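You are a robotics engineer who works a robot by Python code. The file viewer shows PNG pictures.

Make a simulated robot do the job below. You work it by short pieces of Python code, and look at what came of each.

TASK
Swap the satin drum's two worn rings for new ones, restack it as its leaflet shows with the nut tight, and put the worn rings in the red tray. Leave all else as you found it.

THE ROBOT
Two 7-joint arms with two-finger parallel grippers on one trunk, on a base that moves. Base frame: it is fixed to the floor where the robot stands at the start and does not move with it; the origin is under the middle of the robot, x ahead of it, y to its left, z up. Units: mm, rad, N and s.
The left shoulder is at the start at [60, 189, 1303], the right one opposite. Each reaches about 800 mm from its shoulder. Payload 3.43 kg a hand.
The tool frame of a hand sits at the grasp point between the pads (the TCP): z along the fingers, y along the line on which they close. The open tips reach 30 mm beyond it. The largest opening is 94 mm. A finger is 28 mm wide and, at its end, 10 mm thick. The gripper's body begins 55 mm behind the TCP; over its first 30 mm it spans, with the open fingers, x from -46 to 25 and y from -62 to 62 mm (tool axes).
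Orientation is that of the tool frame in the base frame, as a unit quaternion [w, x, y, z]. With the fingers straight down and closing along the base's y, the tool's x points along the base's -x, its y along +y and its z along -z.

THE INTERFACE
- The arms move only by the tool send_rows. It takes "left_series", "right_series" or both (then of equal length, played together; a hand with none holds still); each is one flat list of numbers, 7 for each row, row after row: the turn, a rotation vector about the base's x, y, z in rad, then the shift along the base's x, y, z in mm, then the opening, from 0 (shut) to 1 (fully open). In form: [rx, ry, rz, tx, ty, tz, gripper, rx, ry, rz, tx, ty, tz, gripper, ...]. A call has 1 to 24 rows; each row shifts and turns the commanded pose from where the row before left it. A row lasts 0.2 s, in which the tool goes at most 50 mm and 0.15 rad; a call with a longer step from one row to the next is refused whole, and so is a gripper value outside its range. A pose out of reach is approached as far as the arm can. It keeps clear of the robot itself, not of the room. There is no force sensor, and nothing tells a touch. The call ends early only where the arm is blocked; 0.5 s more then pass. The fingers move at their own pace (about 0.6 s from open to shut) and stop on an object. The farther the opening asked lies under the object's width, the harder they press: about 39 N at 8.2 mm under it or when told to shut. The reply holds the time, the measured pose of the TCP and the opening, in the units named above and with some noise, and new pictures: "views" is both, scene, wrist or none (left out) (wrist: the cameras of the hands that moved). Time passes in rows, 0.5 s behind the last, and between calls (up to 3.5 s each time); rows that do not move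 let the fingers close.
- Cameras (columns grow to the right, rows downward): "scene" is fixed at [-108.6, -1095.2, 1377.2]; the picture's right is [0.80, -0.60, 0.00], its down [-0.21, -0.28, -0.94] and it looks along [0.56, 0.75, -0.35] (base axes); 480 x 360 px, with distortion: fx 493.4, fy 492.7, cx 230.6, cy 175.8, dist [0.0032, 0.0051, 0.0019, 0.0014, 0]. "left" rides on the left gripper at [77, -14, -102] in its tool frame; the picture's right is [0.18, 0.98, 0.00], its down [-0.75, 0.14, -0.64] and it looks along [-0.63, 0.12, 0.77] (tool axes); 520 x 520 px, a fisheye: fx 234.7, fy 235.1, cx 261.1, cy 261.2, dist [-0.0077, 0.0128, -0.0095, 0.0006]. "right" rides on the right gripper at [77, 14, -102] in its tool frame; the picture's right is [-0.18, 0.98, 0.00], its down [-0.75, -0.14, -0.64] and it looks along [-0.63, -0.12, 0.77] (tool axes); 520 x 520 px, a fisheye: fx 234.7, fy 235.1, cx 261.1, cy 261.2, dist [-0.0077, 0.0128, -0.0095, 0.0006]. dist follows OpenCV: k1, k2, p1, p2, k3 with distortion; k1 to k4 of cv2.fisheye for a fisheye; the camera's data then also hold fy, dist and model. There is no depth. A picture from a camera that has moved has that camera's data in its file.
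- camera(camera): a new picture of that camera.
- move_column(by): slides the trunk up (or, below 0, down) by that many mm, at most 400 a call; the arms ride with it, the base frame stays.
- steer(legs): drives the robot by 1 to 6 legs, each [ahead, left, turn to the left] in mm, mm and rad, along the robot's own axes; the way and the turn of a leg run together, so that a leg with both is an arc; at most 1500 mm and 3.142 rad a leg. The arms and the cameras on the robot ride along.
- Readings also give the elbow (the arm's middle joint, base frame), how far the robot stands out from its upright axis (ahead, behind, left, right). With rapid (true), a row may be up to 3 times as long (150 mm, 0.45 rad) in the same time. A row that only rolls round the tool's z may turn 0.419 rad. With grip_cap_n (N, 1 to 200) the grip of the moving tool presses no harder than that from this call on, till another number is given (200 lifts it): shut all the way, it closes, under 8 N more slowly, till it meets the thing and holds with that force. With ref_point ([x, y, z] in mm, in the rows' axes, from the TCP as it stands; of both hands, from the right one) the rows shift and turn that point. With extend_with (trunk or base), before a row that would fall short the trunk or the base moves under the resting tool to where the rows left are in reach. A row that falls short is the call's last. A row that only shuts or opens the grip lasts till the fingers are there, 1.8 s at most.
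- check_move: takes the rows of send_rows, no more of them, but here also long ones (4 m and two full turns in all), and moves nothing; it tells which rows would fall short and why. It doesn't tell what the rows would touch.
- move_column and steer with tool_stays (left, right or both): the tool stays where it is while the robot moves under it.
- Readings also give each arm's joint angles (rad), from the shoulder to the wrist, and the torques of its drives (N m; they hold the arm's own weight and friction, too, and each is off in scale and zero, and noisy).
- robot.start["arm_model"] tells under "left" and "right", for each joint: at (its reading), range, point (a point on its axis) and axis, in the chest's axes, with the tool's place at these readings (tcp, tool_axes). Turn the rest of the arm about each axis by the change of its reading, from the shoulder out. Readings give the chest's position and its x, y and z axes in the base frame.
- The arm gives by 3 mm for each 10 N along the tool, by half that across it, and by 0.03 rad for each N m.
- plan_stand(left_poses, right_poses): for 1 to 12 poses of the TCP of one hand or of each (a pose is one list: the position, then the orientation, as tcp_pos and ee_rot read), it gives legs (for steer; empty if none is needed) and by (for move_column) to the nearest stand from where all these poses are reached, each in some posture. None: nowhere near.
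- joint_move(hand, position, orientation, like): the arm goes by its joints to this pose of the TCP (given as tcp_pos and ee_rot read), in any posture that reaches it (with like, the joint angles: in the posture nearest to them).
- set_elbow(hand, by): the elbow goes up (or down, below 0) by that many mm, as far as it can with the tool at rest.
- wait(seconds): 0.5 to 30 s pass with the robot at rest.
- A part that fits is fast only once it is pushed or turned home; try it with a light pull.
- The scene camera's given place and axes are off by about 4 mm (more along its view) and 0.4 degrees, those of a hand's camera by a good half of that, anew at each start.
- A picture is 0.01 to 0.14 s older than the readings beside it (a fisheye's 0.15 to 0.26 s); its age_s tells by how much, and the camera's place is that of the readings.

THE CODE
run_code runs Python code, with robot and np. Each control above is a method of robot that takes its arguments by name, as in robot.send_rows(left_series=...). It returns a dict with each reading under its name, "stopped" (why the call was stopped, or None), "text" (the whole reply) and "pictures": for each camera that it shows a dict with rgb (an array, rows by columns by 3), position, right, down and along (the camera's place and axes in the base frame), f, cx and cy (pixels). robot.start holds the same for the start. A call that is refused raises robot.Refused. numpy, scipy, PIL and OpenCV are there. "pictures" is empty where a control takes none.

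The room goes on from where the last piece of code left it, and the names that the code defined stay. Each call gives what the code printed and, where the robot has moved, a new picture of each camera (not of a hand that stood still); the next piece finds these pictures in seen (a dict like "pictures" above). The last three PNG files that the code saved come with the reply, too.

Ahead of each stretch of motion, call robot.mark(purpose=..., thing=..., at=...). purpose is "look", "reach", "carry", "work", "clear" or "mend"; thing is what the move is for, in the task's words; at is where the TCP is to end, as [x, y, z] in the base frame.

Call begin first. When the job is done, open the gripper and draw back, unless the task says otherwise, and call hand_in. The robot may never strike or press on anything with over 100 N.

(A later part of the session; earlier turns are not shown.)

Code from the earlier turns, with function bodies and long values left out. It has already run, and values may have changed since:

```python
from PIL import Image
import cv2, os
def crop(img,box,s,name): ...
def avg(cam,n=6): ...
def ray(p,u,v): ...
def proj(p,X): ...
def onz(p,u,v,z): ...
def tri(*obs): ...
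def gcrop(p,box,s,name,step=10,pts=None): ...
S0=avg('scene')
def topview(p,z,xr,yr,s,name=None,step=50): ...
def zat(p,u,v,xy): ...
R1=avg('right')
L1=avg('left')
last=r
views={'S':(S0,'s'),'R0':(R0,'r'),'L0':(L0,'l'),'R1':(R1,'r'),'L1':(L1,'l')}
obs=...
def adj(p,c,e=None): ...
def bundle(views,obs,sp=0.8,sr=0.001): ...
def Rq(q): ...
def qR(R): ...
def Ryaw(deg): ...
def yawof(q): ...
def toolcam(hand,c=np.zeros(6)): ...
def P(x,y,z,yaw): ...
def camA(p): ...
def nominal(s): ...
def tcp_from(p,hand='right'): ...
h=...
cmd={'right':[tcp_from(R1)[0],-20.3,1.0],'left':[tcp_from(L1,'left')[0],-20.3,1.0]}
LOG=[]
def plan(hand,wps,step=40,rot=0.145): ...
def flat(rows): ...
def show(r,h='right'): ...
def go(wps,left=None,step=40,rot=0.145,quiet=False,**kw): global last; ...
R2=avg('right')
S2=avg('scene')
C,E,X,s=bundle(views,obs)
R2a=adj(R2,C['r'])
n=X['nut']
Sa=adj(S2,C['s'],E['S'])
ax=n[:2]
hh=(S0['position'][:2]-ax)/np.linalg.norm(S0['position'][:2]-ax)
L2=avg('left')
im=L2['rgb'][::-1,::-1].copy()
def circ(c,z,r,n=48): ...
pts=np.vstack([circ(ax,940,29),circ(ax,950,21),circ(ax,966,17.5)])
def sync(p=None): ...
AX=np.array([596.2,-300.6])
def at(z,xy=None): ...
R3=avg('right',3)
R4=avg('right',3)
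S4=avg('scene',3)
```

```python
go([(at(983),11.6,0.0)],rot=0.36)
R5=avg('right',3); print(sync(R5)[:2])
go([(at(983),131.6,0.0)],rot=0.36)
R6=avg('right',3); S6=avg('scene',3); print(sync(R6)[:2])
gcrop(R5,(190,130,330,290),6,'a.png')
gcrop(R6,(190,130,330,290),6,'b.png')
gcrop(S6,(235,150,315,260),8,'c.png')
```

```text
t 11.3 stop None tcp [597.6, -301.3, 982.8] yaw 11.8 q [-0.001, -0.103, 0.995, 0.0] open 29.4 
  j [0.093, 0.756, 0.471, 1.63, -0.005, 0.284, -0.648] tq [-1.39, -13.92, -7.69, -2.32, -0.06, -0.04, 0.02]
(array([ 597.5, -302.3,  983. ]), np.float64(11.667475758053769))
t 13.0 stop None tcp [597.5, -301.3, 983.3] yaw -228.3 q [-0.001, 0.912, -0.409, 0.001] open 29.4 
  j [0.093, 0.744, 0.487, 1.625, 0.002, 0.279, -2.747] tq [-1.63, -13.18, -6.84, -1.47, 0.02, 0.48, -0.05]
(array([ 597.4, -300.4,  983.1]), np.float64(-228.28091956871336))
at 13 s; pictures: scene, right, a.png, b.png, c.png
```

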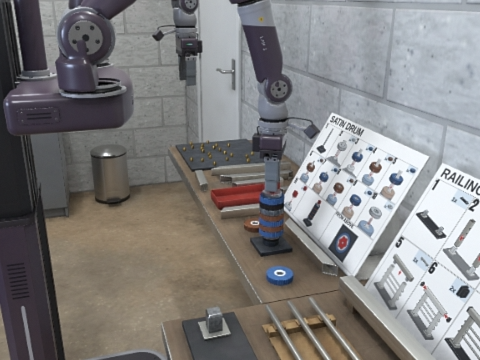

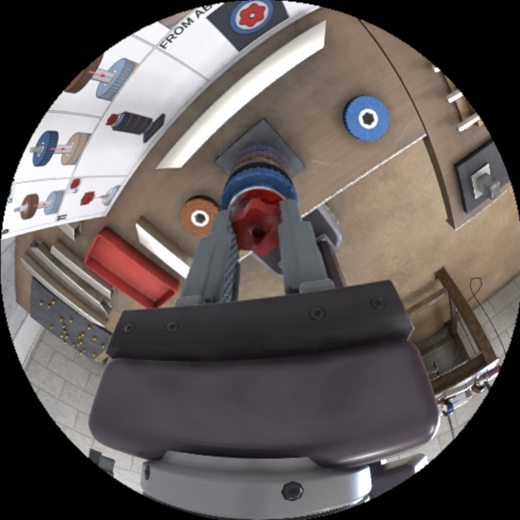

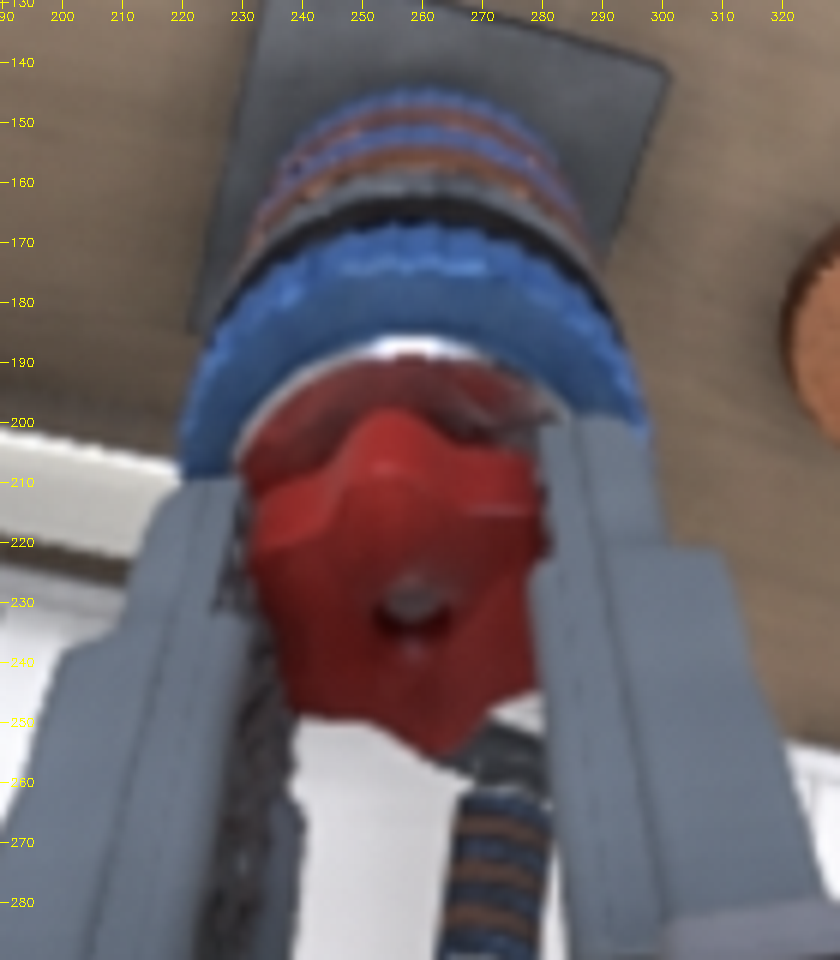

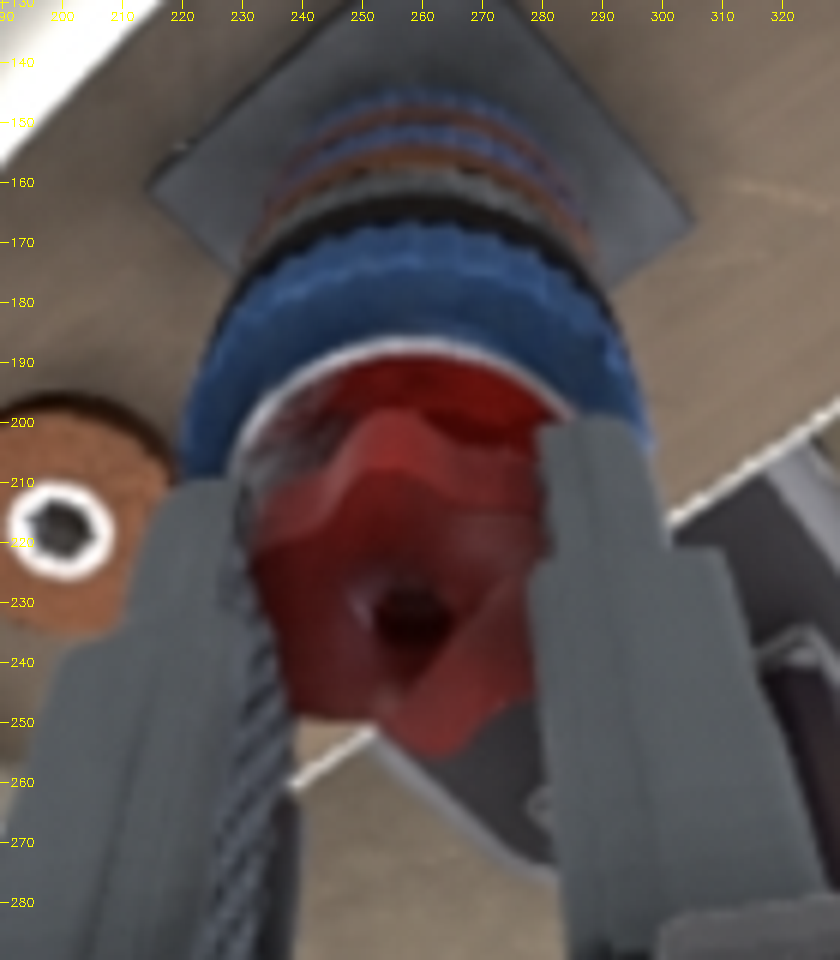

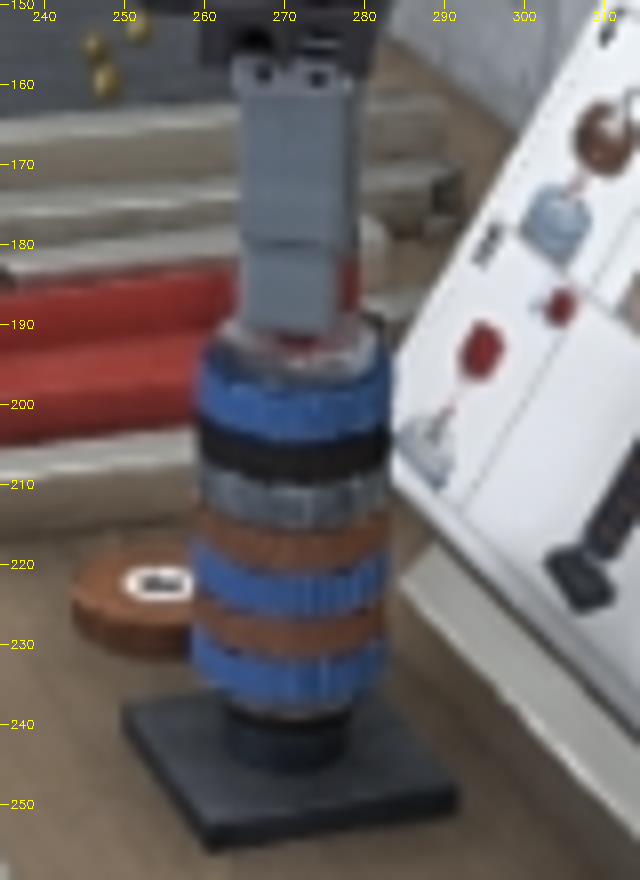

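```python
def nominal(s):
    al=np.array([-0.63,-0.118*s,0.768]); ri=np.array([-0.1842*s,0.9829,0]); 
    A=np.stack([ri,np.cross(al,ri),al],1); U,_,Vt=np.linalg.svd(A); return np.array([77,13.6*s,-101.5]),U@Vt
for p in (R2,R3,R4,R5,R6): t,y,R=sync(p); print(np.round(t,2).tolist(),round(y,2),np.round(R.apply([0,0,1])*1000,1))
go([(at(986),131.6,0.0)])
R7=avg('right',3); print(sync(R7)[:2])
gcrop(R7,(190,130,330,290),6,'b.png')
```

```text
[594.34, -303.52, 1025.52] -168.13 [   -4.     -0.8 -1000. ]
[597.48, -301.46, 983.66] -168.18 [   -4.6    -1.  -1000. ]
[597.56, -300.77, 983.19] -150.54 [   -2.1    -1.3 -1000. ]
[597.37, -301.54, 983.03] 11.67 [   -0.8    -0.9 -1000. ]
[596.83, -300.93, 983.08] -228.28 [    2.2    -0.5 -1000. ]
t 13.3 stop None tcp [597.5, -301.3, 983.3] yaw -228.3 q [-0.001, 0.912, -0.409, 0.001] open 29.4 
  j [0.093, 0.742, 0.489, 1.628, 0.003, 0.278, -2.749] tq [-1.36, -15.64, -8.14, -1.58, -0.09, 0.56, 0.01]
(array([ 596.9, -300.9,  983.1]), np.float64(-228.2686026939211))
at 13 s; pictures: scene, b.png
```

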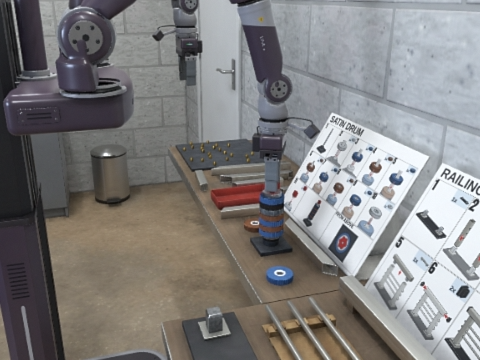

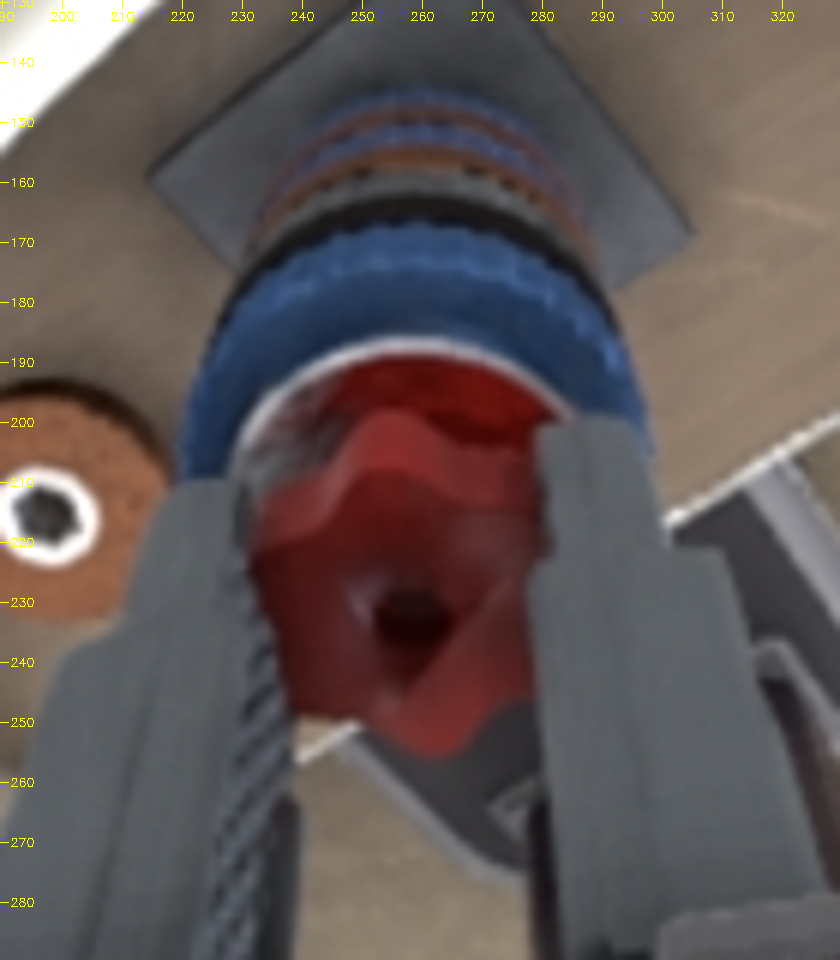

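```python
r=robot.wait(seconds=0.5); show(r)
R7=avg('right',3); print(sync(R7)[:2],R7['age_s'])
gcrop(R7,(190,130,330,290),6,'b.png')
print(last['text'])
```

```text
t 13.8 stop None tcp [597.5, -301.3, 983.3] yaw -228.3 q [0.0, 0.912, -0.409, 0.002] open 29.4 
  j [0.093, 0.742, 0.489, 1.628, 0.002, 0.278, -2.749] tq [-1.47, -14.87, -8.12, -1.57, 0.18, 0.62, -0.03]
(array([ 596.8, -300.9,  983.1]), np.float64(-228.27855736269055)) 0.212
time_s: 13.3
left_tcp_pos: [686.3, 202.1, 1152.3]
left_ee_rot: [0.0, 0.176, 0.984, 0.0]
left_opening: 94.1
left_joint angles: [0.302, 0.192, 0.332, 2.119, -0.002, 0.499, -0.3]
left_joint torques: [-0.58, -9.71, -5.05, -1.68, 0.11, -0.05, 0.17]
left_elbow: [523.7, 211.3, 1581.8]
right_tcp_pos: [597.5, -301.3, 983.3]
right_ee_rot: [-0.001, 0.912, -0.409, 0.001]
right_opening: 29.4
right_joint angles: [0.093, 0.742, 0.489, 1.628, 0.003, 0.278, -2.749]
right_joint torques: [-1.36, -15.64, -8.14, -1.58, -0.09, 0.56, 0.01]
right_elbow: [494.4, -252.4, 1439.7]
right joints allow a turn about the tool's z of: [5.76, -0.175]
trunk travel left (down, up): [-875.0, 115.0]
robot x, y, heading: [264.9, 61.2, -0.355]
stands out: [526.0, 250.0, 340.0, 298.0]
chest position: [265.5, 59.5, 1303.4]
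chest axes: [[0.9378, -0.3471, -0.0022], [0.3471, 0.9378, 0.0004], [0.0019, -0.0011, 1.0]]
at 14 s; pictures: scene, b.png
```

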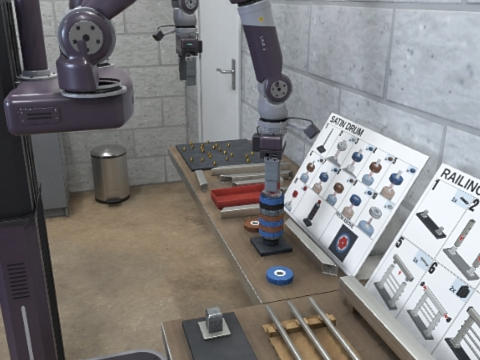

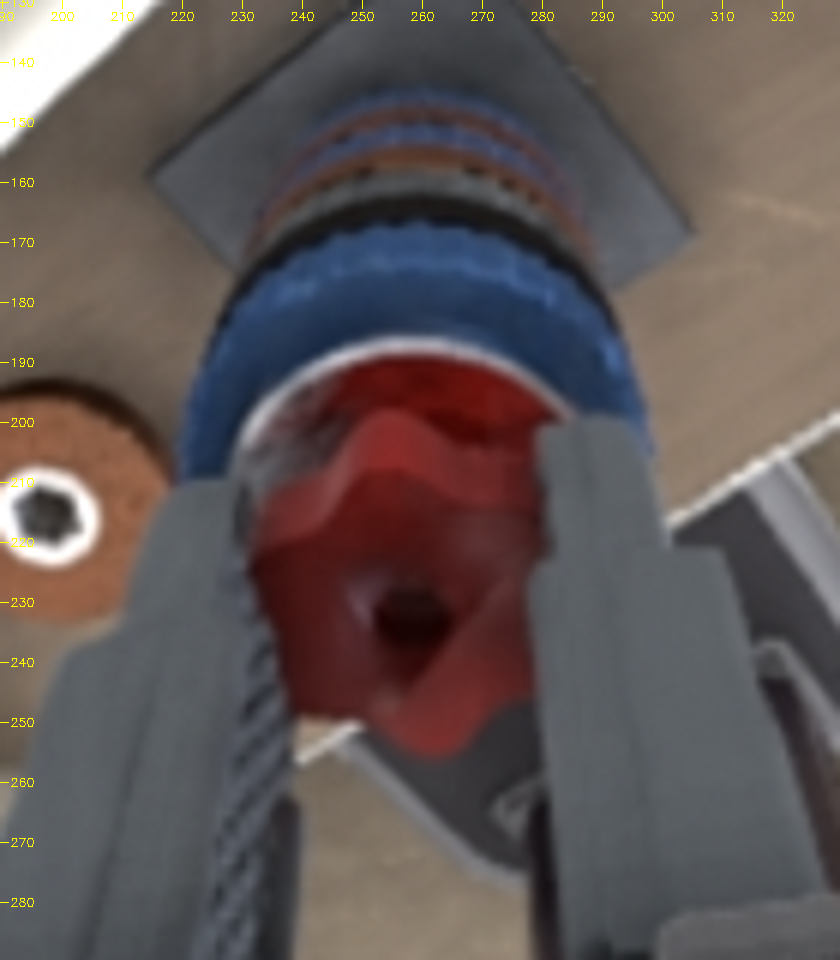

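```python
robot.mark(purpose="work",thing="nut of the satin drum",at=at(984))
go([(at(983.5),131.6,0.5,1),(at(983.5),-168.4,0.5),(at(983.5),-168.4,0.0,1)],rot=0.41)
go([(at(985.5),-162,0.0,1),(at(985.5),131.6,0.0)],rot=0.4)
```

```text
t 17.7 stop None tcp [597.8, -301.2, 983.2] yaw -168.6 q [0.001, 0.995, 0.099, 0.0] open 29.4 
  j [0.093, 0.752, 0.475, 1.634, -0.002, 0.276, 2.499] tq [-1.36, -14.28, -7.63, -1.48, -0.04, 0.38, 0.02]
t 21.0 stop None tcp [597.2, -300.2, 984.8] yaw -228.3 q [0.0, 0.912, -0.409, 0.0] open 29.4 
  j [0.089, 0.761, 0.459, 1.644, -0.01, 0.274, -2.733] tq [-2.42, -15.81, -8.65, -2.15, 0.16, 0.24, -0.06]
at 21 s; pictures: scene
```

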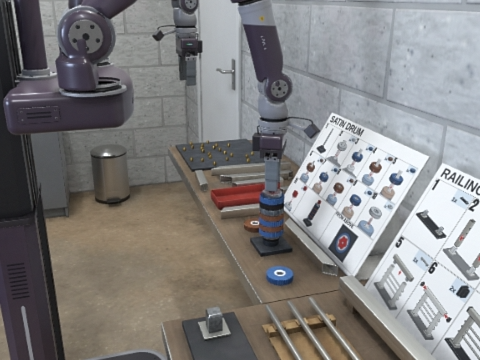

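```python
R8=avg('right',3); S8=avg('scene',3); print(sync(R8)[:2])
gcrop(R8,(190,130,330,290),6,'b.png'); gcrop(S8,(235,150,315,260),8,'c.png')
```

```text
(array([ 596.3, -301. ,  984.5]), np.float64(-228.26976224296538))
at 21 s; pictures: b.png, c.png
```

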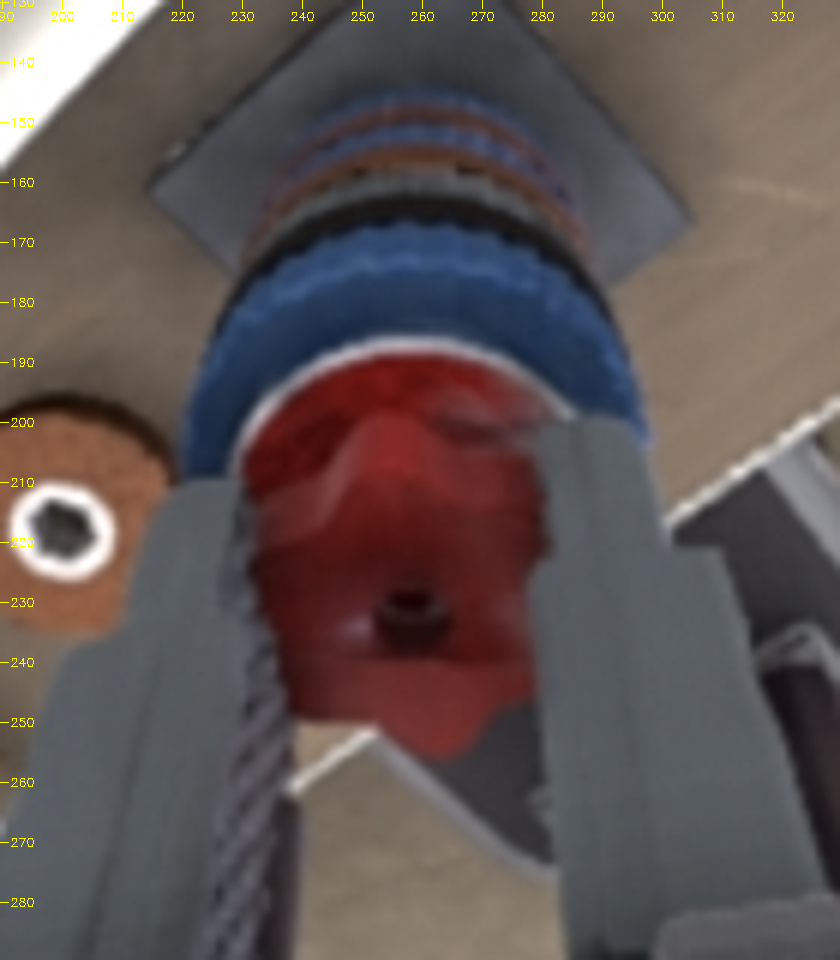

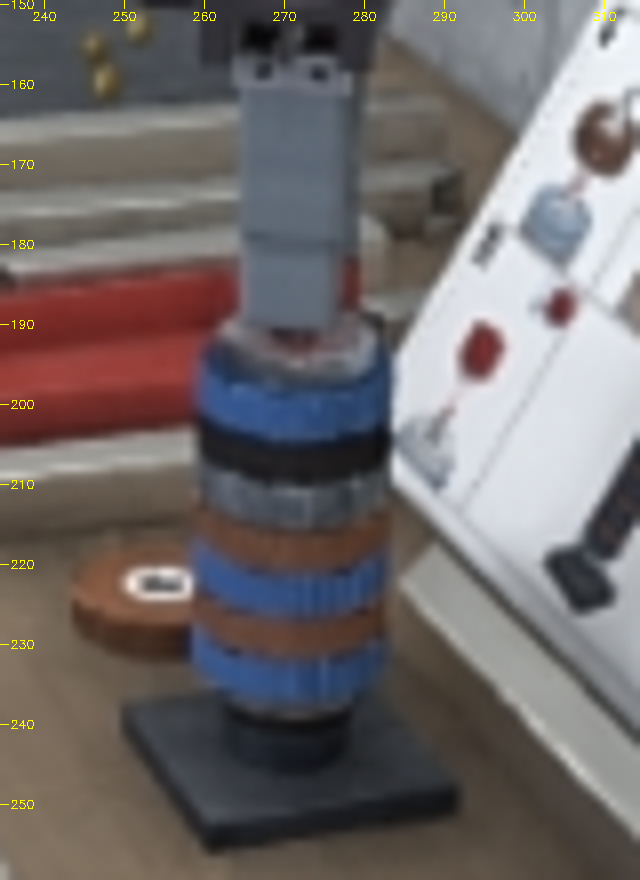

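```python
go([(at(988.5),131.6,0.0,2)])
R8=avg('right',3); print(sync(R8)[:2])
gcrop(R8,(190,130,330,290),6,'b.png')
```

```text
t 21.8 stop None tcp [597.2, -300.2, 984.8] yaw -228.4 q [0.0, 0.912, -0.41, 0.0] open 29.4 
  j [0.091, 0.759, 0.459, 1.646, -0.009, 0.274, -2.733] tq [-1.83, -19.06, -11.22, -3.6, 0.07, -0.07, 0.05]
(array([ 596.3, -301. ,  984.6]), np.float64(-228.34945084433198))
at 22 s; pictures: scene, b.png
```

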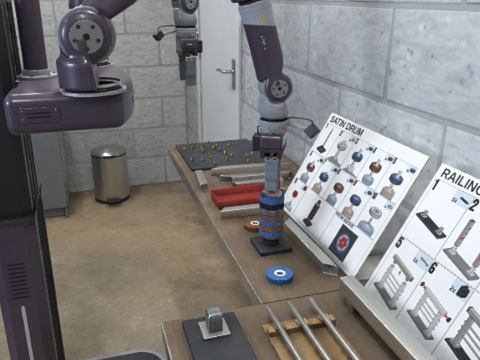

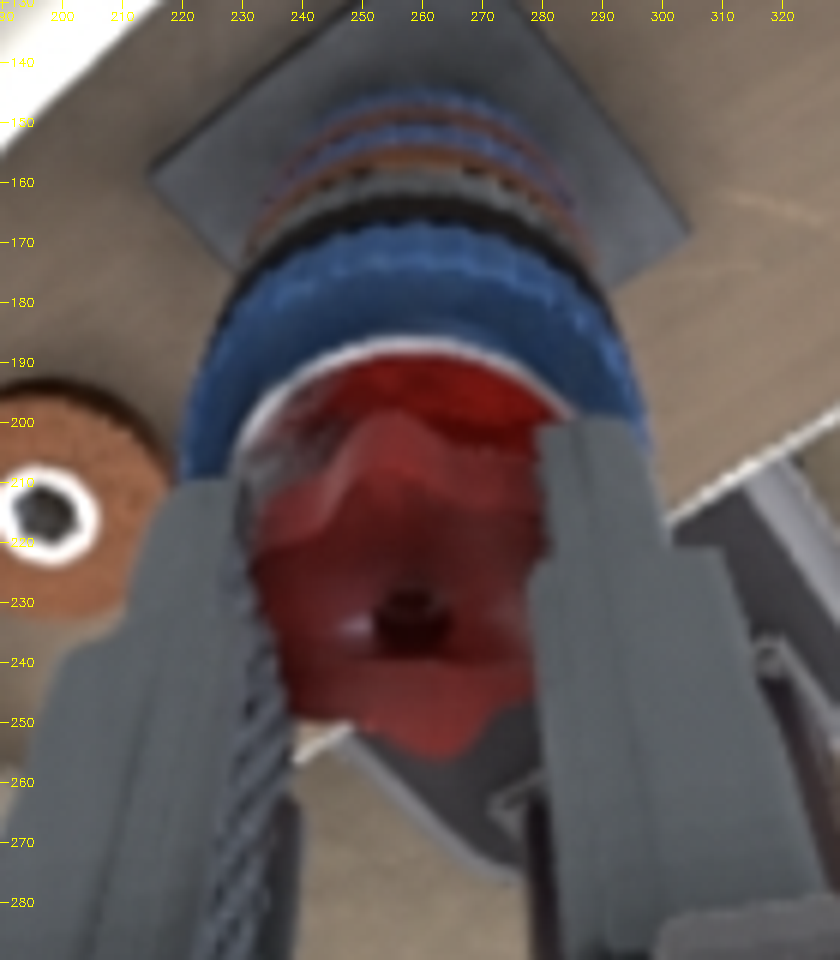

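```python
def stroke_off(zg):
    go([(at(zg),131.6,0.5,1),(at(zg),-168.4,0.5),(at(zg),-168.4,0.0,1)],rot=0.41,quiet=True)
    z0=sync()[0][2]
    go([(at(zg+4),-162,0.0,1),(at(zg+4),131.6,0.0)],rot=0.4)
    z1=sync()[0][2]; print('z',z0,z1); return z0,z1
z0,z1=stroke_off(984.7)
```

```text
t 29.1 stop None tcp [596.9, -300.3, 984.2] yaw -228.7 q [-0.001, 0.911, -0.412, 0.0] open 29.4 
  j [0.093, 0.749, 0.485, 1.627, 0.002, 0.278, -2.742] tq [-0.87, -19.75, -12.26, -4.53, -0.15, -0.05, -0.06]
z 984.9882731417425 985.6661067796553
at 29 s; pictures: scene
```

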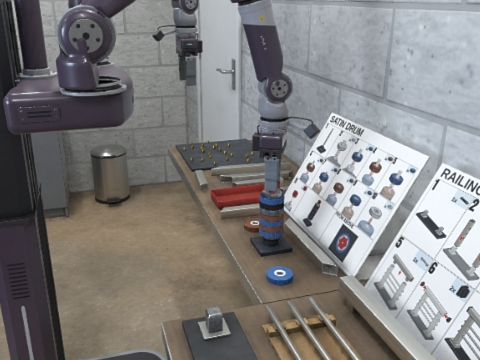

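```python
z0,z1=stroke_off(985.7)
R9=avg('right',3); S9=avg('scene',3)
gcrop(R9,(190,130,330,290),6,'b.png'); gcrop(S9,(235,150,315,260),8,'c.png')
```

```text
t 36.2 stop None tcp [597.7, -301.0, 987.5] yaw -228.7 q [0.0, 0.911, -0.412, 0.001] open 29.4 
  j [0.093, 0.745, 0.487, 1.628, 0.003, 0.276, -2.744] tq [-0.92, -18.13, -11.32, -3.81, -0.16, 0.03, 0.01]
z 985.4866707464596 987.3908134798529
at 36 s; pictures: scene, b.png, c.png
```

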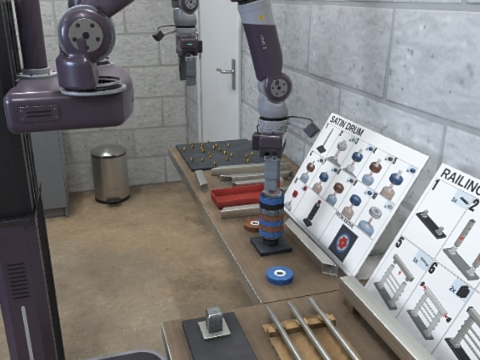

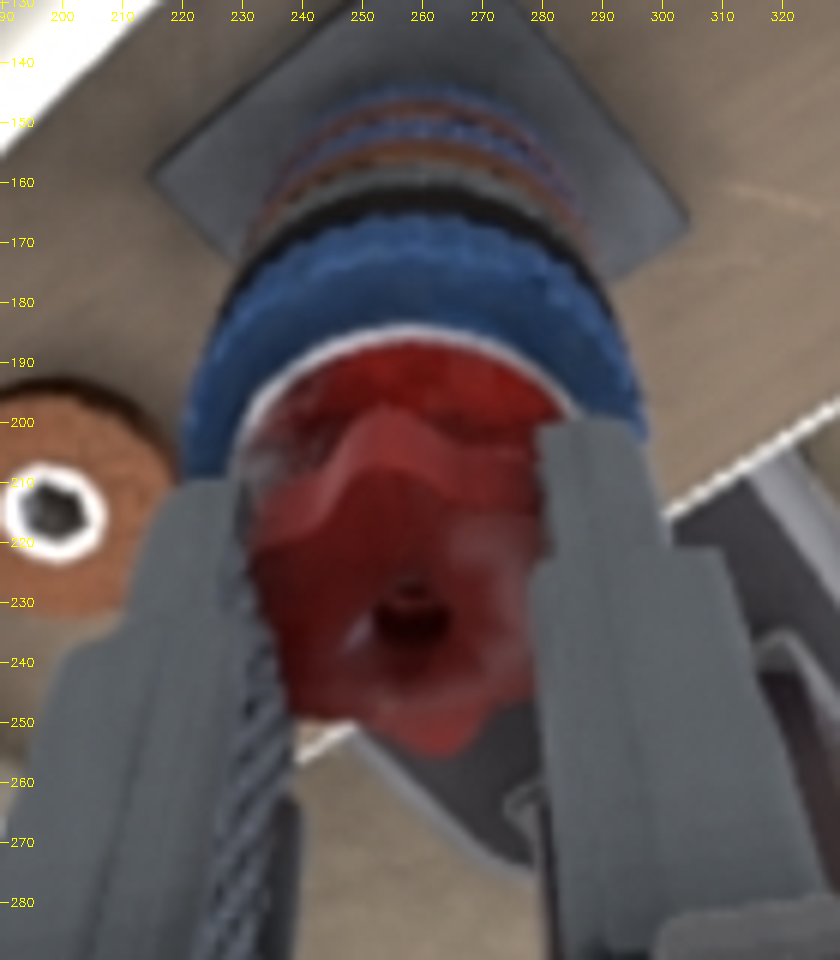

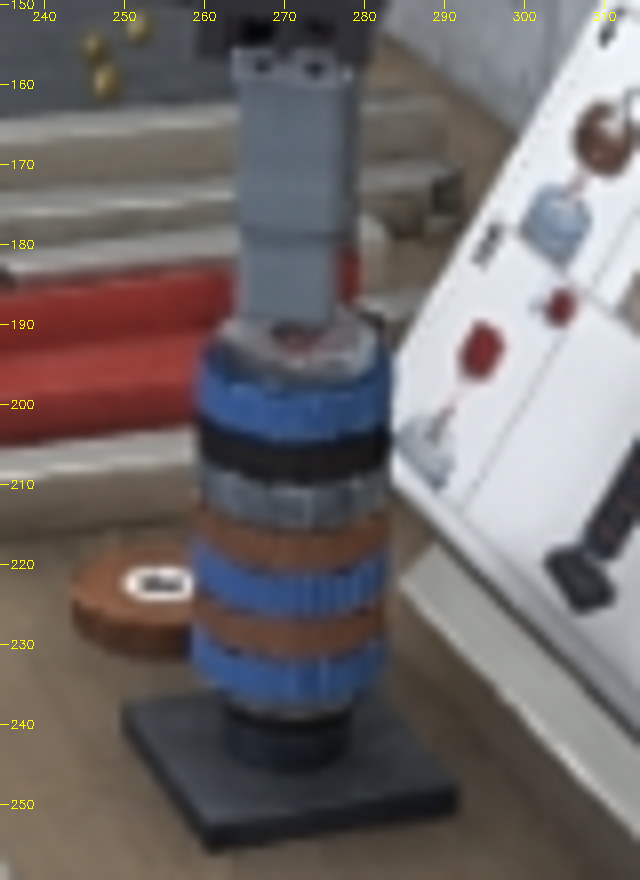

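```python
nst=4
for i in range(3):
    zg=983.2+nst*1.04
    z0,z1=stroke_off(zg); nst+=1
    tq=last['right_joint torques']
    print(nst,zg,z1-zg,tq[1]+tq[2]+tq[3])
    if z1-zg>2.9 or tq[1]+tq[2]+tq[3]>-29.5: break
R9=avg('right',3); S9=avg('scene',3)
gcrop(R9,(190,130,330,290),6,'b.png'); gcrop(S9,(235,150,315,260),8,'c.png')
```

```text
t 43.6 stop None tcp [597.7, -300.9, 990.9] yaw -228.9 q [0.002, 0.91, -0.414, -0.001] open 29.4 
  j [0.089, 0.703, 0.55, 1.585, -0.017, 0.304, -2.714] tq [-0.88, -14.4, -8.28, -2.55, 0.09, 0.02, 0.03]
z 985.0855517559611 991.5721680017748
5 987.36 4.212168001774785 -25.23
at 44 s; pictures: scene, right, b.png, c.png
```

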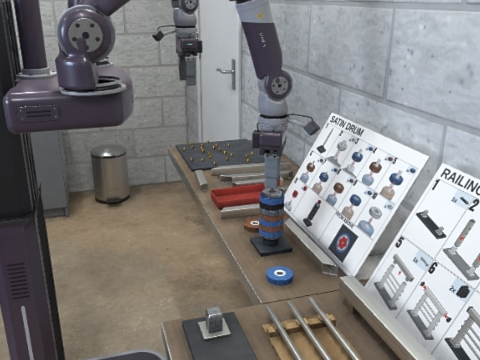

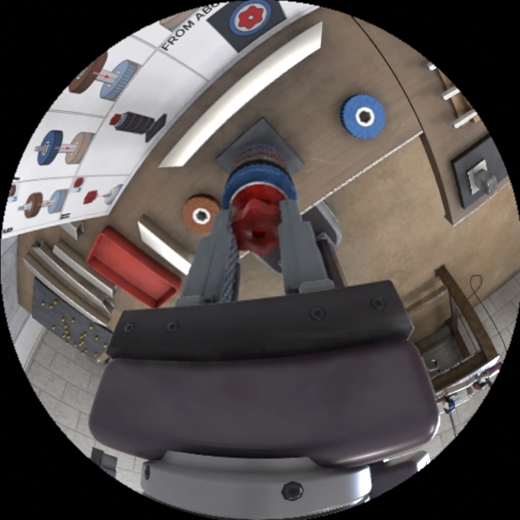

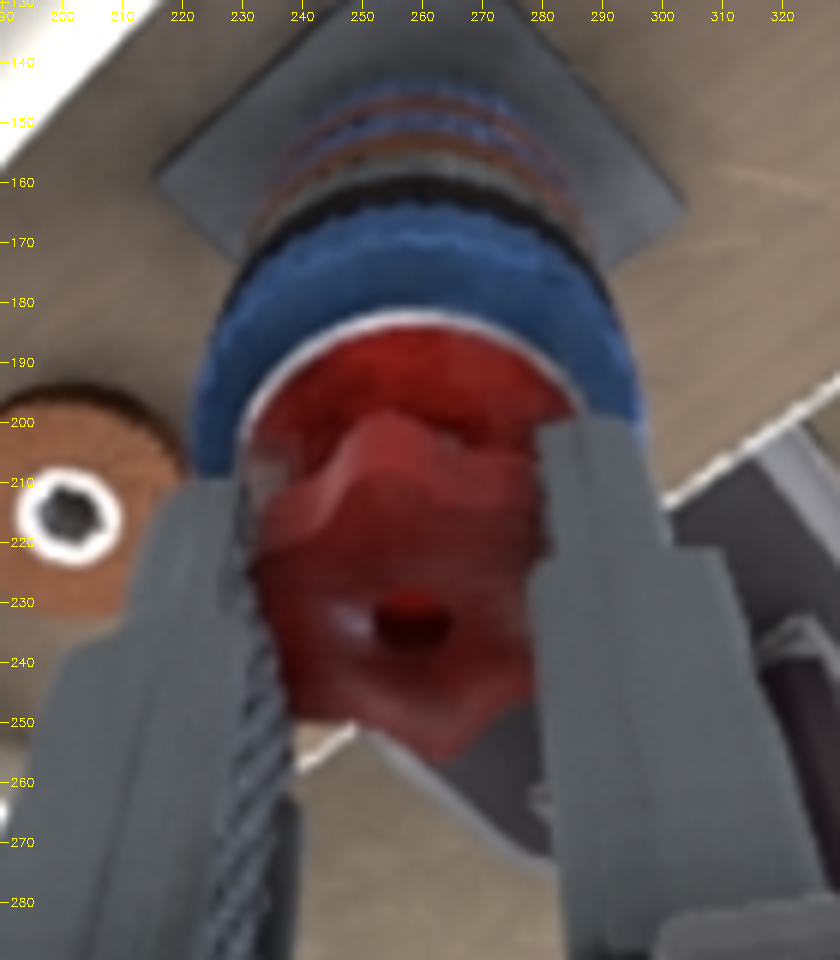

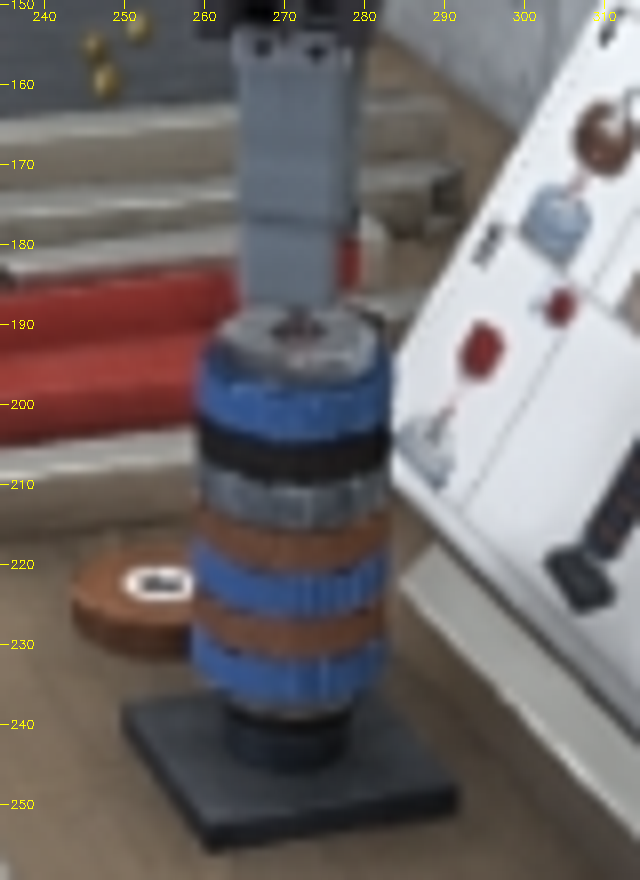

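```python
th=np.radians(-20.2); U=np.array([np.cos(th),np.sin(th)]); Wd=np.array([-np.sin(th),np.cos(th)])
def uw(xy): return np.array([np.dot(xy[:2],U),np.dot(xy[:2],Wd)])
def xy(u,w): return u*U+w*Wd
def benchview(p,z,ur,wr,s,name,circs=(),step=25):
    us=np.arange(ur[1],ur[0],-1/s); ws=np.arange(wr[1],wr[0],-1/s); A,B=np.meshgrid(us,ws,indexing='ij')
    P3=np.c_[np.outer(A.ravel(),U)+np.outer(B.ravel(),Wd),np.full(A.size,z)]
    m=proj(p,P3).reshape(A.shape+(2,)).astype(np.float32); im=cv2.remap(p['rgb'],m[...,0],m[...,1],cv2.INTER_CUBIC)
    f=lambda u,w:(int((wr[1]-w)*s),int((ur[1]-u)*s))
    for u in range(-(-ur[0]//step)*step,ur[1],step):
        cv2.putText(im,str(u),(2,f(u,0)[1]+4),0,.4,(255,255,0),1)
        for w in range(-(-wr[0]//step)*step,wr[1],step): cv2.circle(im,f(u,w),1,(255,255,0),-1)
    for w in range(-(-wr[0]//step)*step,wr[1],step*2): cv2.putText(im,str(w),(f(0,w)[0]-14,12),0,.4,(255,255,0),1)
    for u,w,r_ in circs: cv2.circle(im,f(u,w),int(r_*s),(0,255,0),1)
    Image.fromarray(im).save(name)
cs=[(685,-165,17.5),(690,-252,29),(594,50,21)]
benchview(adj(R8,C['r']),802,(540,800),(-340,-20),3.3,'a.png',cs)
benchview(adj(L1,C['l'],E['L1']),802,(540,820),(-100,290),2.8,'b.png',cs)
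print(uw(AX),uw(X['blue']),uw(X['brown']))
print([ (l['time_s'],l['chest position'][2]) for l in LOG])
```

```text
[663.3 -76.2] [ 631.5 -214.7] [661.8  32.1]
[(7.1, 1301.7), (8.4, 1302.4), (9.4, 1303.0), (11.3, 1303.0), (13.0, 1303.0), (13.3, 1303.4), (17.7, 1304.6), (21.0, 1304.3), (21.8, 1305.2), (25.9, 1305.2), (29.1, 1306.3), (32.8, 1305.5), (36.2, 1305.3), (40.3, 1307.2), (43.6, 1307.2)]
at 44 s; pictures: a.png, b.png
```

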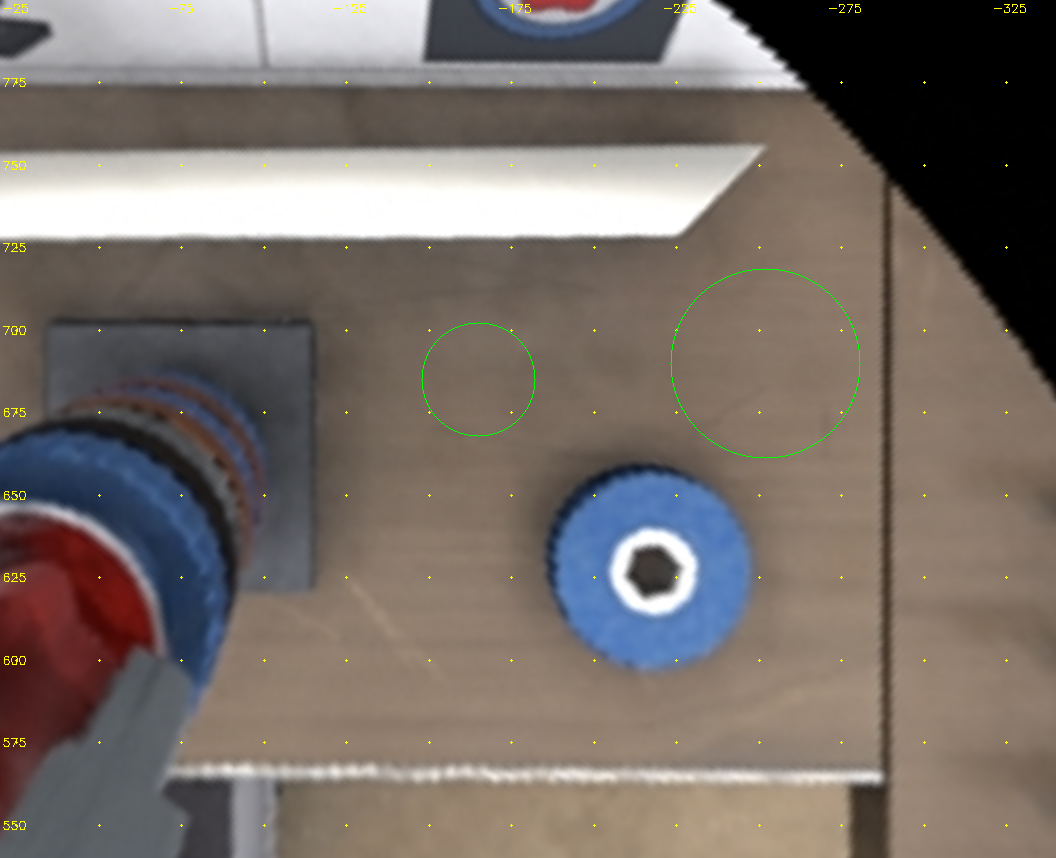

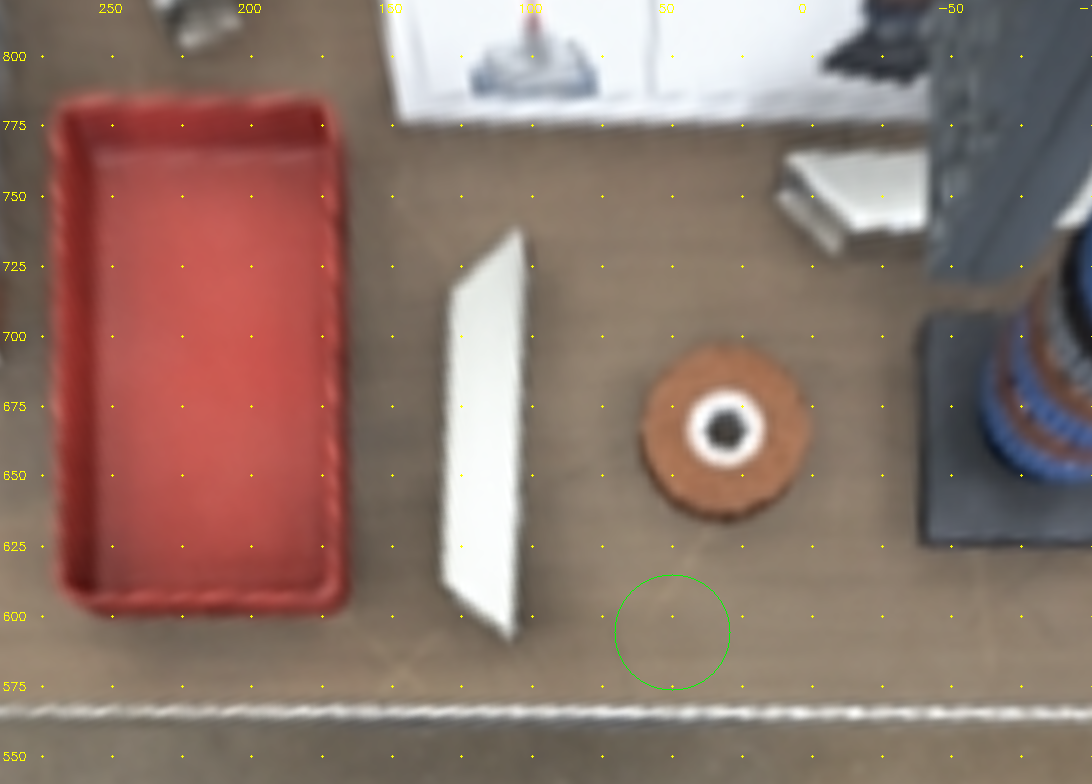

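```python
NUT=xy(686,-169); print(NUT)
robot.mark(purpose="carry",thing="nut of the satin drum",at=at(834,NUT))
mid=AX+(NUT-AX)*0.75
go([(at(1012),131.6,0.0,2),(at(1005,mid),95,0.0),(at(950,NUT),70,0.0),(at(860,NUT),70,0.0),(at(840,NUT),70,0.0,2)])
r=robot.wait(seconds=0.5)
R10=avg('right',3); S10=avg('scene',3); print(sync(R10)[:2])
gcrop(R10,(170,130,350,290),6,'b.png'); gcrop(S10,(235,170,335,295),8,'c.png')
```

```text
[ 585.5 -395.5]
t 47.1 stop None tcp [587.1, -396.7, 840.6] yaw 69.5 q [-0.001, -0.57, 0.822, 0.002] open 29.4 
  j [0.309, 1.278, 0.459, 1.087, 0.005, 0.319, -1.881] tq [-0.47, -17.03, -8.19, -2.42, 0.01, -0.01, -0.03]
(array([ 586.1, -393.8,  841.2]), np.float64(69.45434817298272))
at 48 s; pictures: scene, right, b.png, c.png
```

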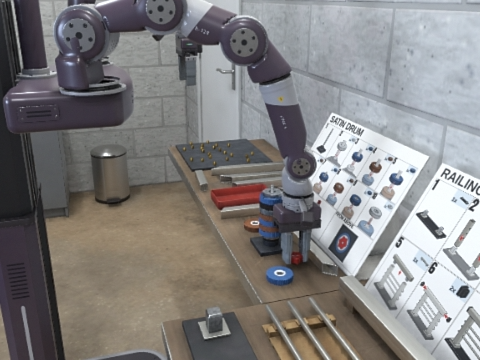

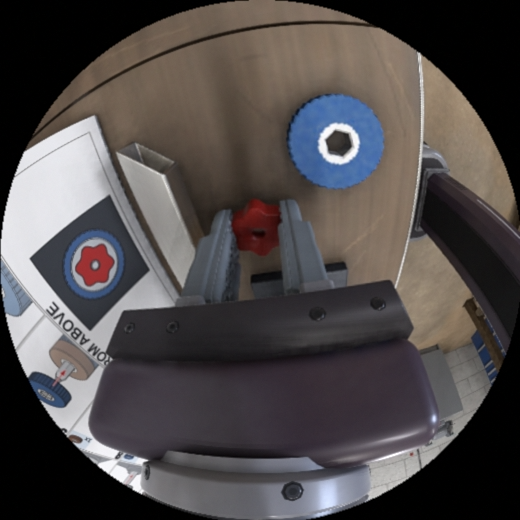

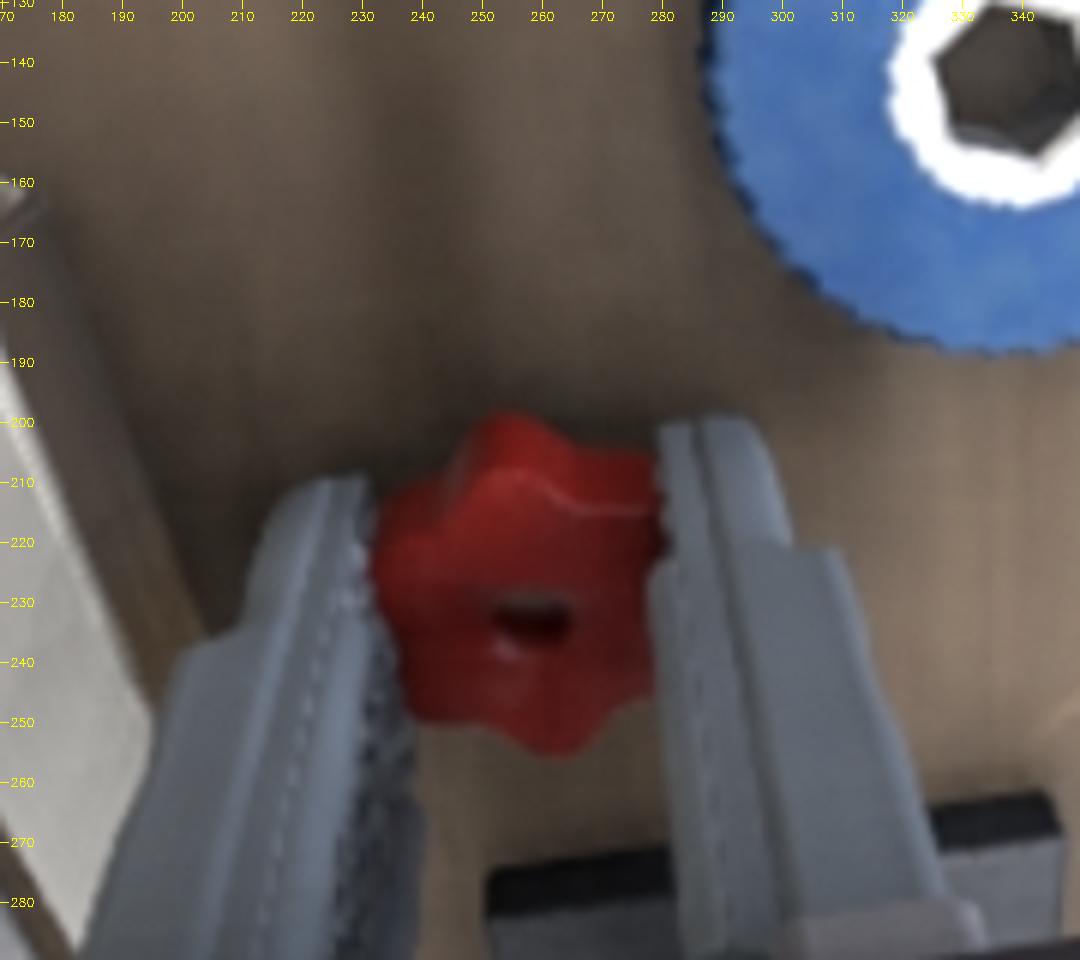

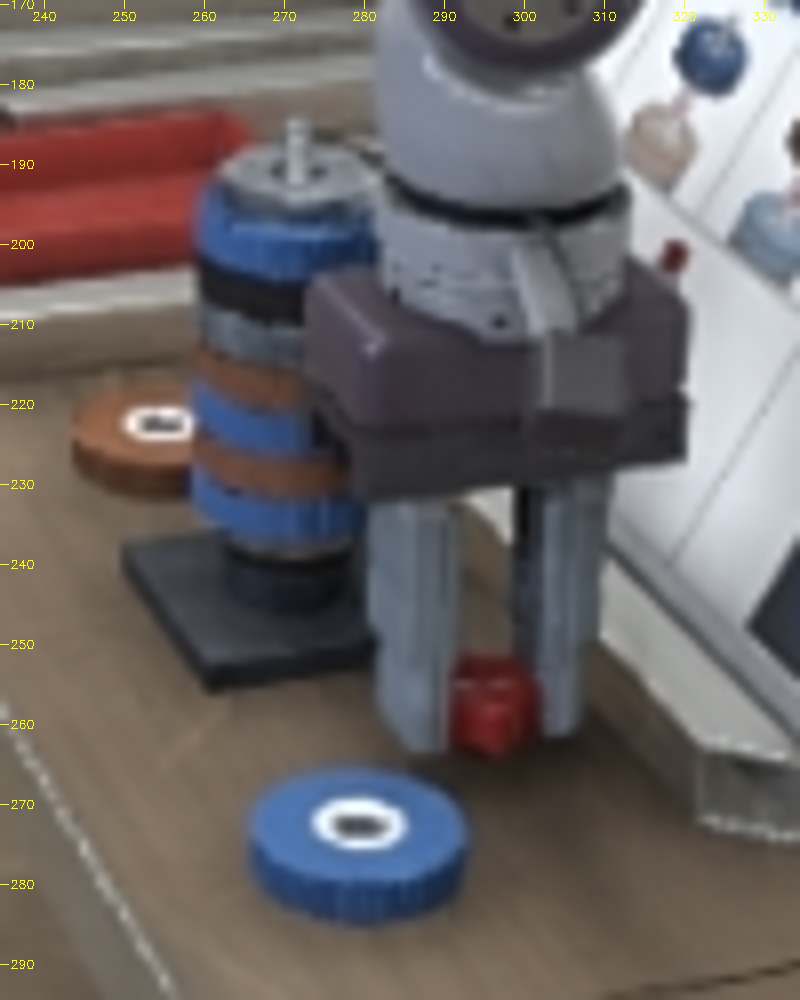

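```python
def blob(p,u,v,rad,kind='white',thr=None):
    """centre of the hub's outer edge and of the dark hole"""
    x0,y0=int(u-rad),int(v-rad); s=8
    im=cv2.resize(p['rgb'][y0:y0+2*rad+1,x0:x0+2*rad+1],None,fx=s,fy=s,interpolation=cv2.INTER_CUBIC).astype(float)
    g=im.min(2); t=thr or (np.percentile(g,99)+np.percentile(g,20))/2
    m=(g>t).astype(np.uint8); cs,hier=cv2.findContours(m,cv2.RETR_CCOMP,cv2.CHAIN_APPROX_NONE)
    i=max([k for k in range(len(cs)) if hier[0][k][3]<0],key=lambda k:cv2.contourArea(cs[k]))
    js=[k for k in range(len(cs)) if hier[0][k][3]==i]
    f=lambda c:(c[:,0].astype(float)+.5)/s-.5+[x0,y0]
    return f(cs[i]),(f(cs[max(js,key=lambda k:cv2.contourArea(cs[k]))]) if js else None)
def planepts(p,uv,z): return np.array([onz(p,u,v,z)[:2] for u,v in uv])
def fitc(P2):
    A=np.c_[2*P2,np.ones(len(P2))]; s=np.linalg.lstsq(A,(P2**2).sum(1),rcond=None)[0]; return s[:2],np.sqrt(s[2]+s[:2]@s[:2])
def hexang(P2):
    c,r_=fitc(P2); d=P2-c; a=np.arctan2(d[:,1],d[:,0]); rr=np.hypot(*d.T)
    A=np.c_[np.ones(len(a)),np.cos(6*a),np.sin(6*a),np.cos(a),np.sin(a),np.cos(2*a),np.sin(2*a)]; s=np.linalg.lstsq(A,rr,rcond=None)[0]
    return c,s[0],np.degrees(np.arctan2(s[2],s[1]))/6%60,np.hypot(s[1],s[2])
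def hub(p,u,v,rad,z):
    o,i=blob(p,u,v,rad); c,r_=fitc(planepts(p,o[::4],z)); hx=hexang(planepts(p,i[::2],z))
    return dict(c=np.round(c,2).tolist(),r=round(r_,2),hc=np.round(hx[0],2).tolist(),hr=round(hx[1],2),corner=round(hx[2],1),amp=round(hx[3],2),uv=proj(p,[*c,z])[0])
for nm,p,u,v,rad in (('R10',R10,338.5,143,26),('R8',R8,367,117,14),('R2',R2,335,208,12),('R1',R1,262,172,11)):
    for z in (816,819): print(nm,z,hub(adj(p,C['r']),u,v,rad,z))
gcrop(R10,(280,85,400,200),8,'a.png')
```

```text
R10 816 {'c': [520.38, -418.38], 'r': np.float64(12.18), 'hc': [520.37, -418.67], 'hr': np.float64(7.67), 'corner': np.float64(21.0), 'amp': np.float64(0.42), 'uv': array([339. , 143.5])}
R10 819 {'c': [520.98, -419.37], 'r': np.float64(11.9), 'hc': [520.97, -419.65], 'hr': np.float64(7.49), 'corner': np.float64(21.0), 'amp': np.float64(0.41), 'uv': array([339. , 143.5])}
R8 816 {'c': [519.3, -418.65], 'r': np.float64(12.15), 'hc': [519.25, -418.27], 'hr': np.float64(7.61), 'corner': np.float64(20.5), 'amp': np.float64(0.38), 'uv': array([369. , 122.7])}
R8 819 {'c': [520.59, -418.08], 'r': np.float64(12.02), 'hc': [520.54, -417.71], 'hr': np.float64(7.53), 'corner': np.float64(20.5), 'amp': np.float64(0.38), 'uv': array([369. , 122.7])}
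R2 816 {'c': [518.2, -419.45], 'r': np.float64(12.43), 'hc': [518.61, -419.34], 'hr': np.float64(7.55), 'corner': np.float64(22.5), 'amp': np.float64(0.29), 'uv': array([335. , 208.3])}
R2 819 {'c': [519.68, -418.32], 'r': np.float64(12.32), 'hc': [520.09, -418.21], 'hr': np.float64(7.47), 'corner': np.float64(22.5), 'amp': np.float64(0.29), 'uv': array([335. , 208.3])}
R1 816 {'c': [518.56, -420.0], 'r': np.float64(12.5), 'hc': [517.7, -419.48], 'hr': np.float64(7.09), 'corner': np.float64(22.0), 'amp': np.float64(0.24), 'uv': array([262. , 172.5])}
R1 819 {'c': [517.71, -419.51], 'r': np.float64(12.4), 'hc': [516.86, -419.0], 'hr': np.float64(7.04), 'corner': np.float64(22.0), 'amp': np.float64(0.24), 'uv': array([262. , 172.5])}
at 48 s; pictures: a.png
```

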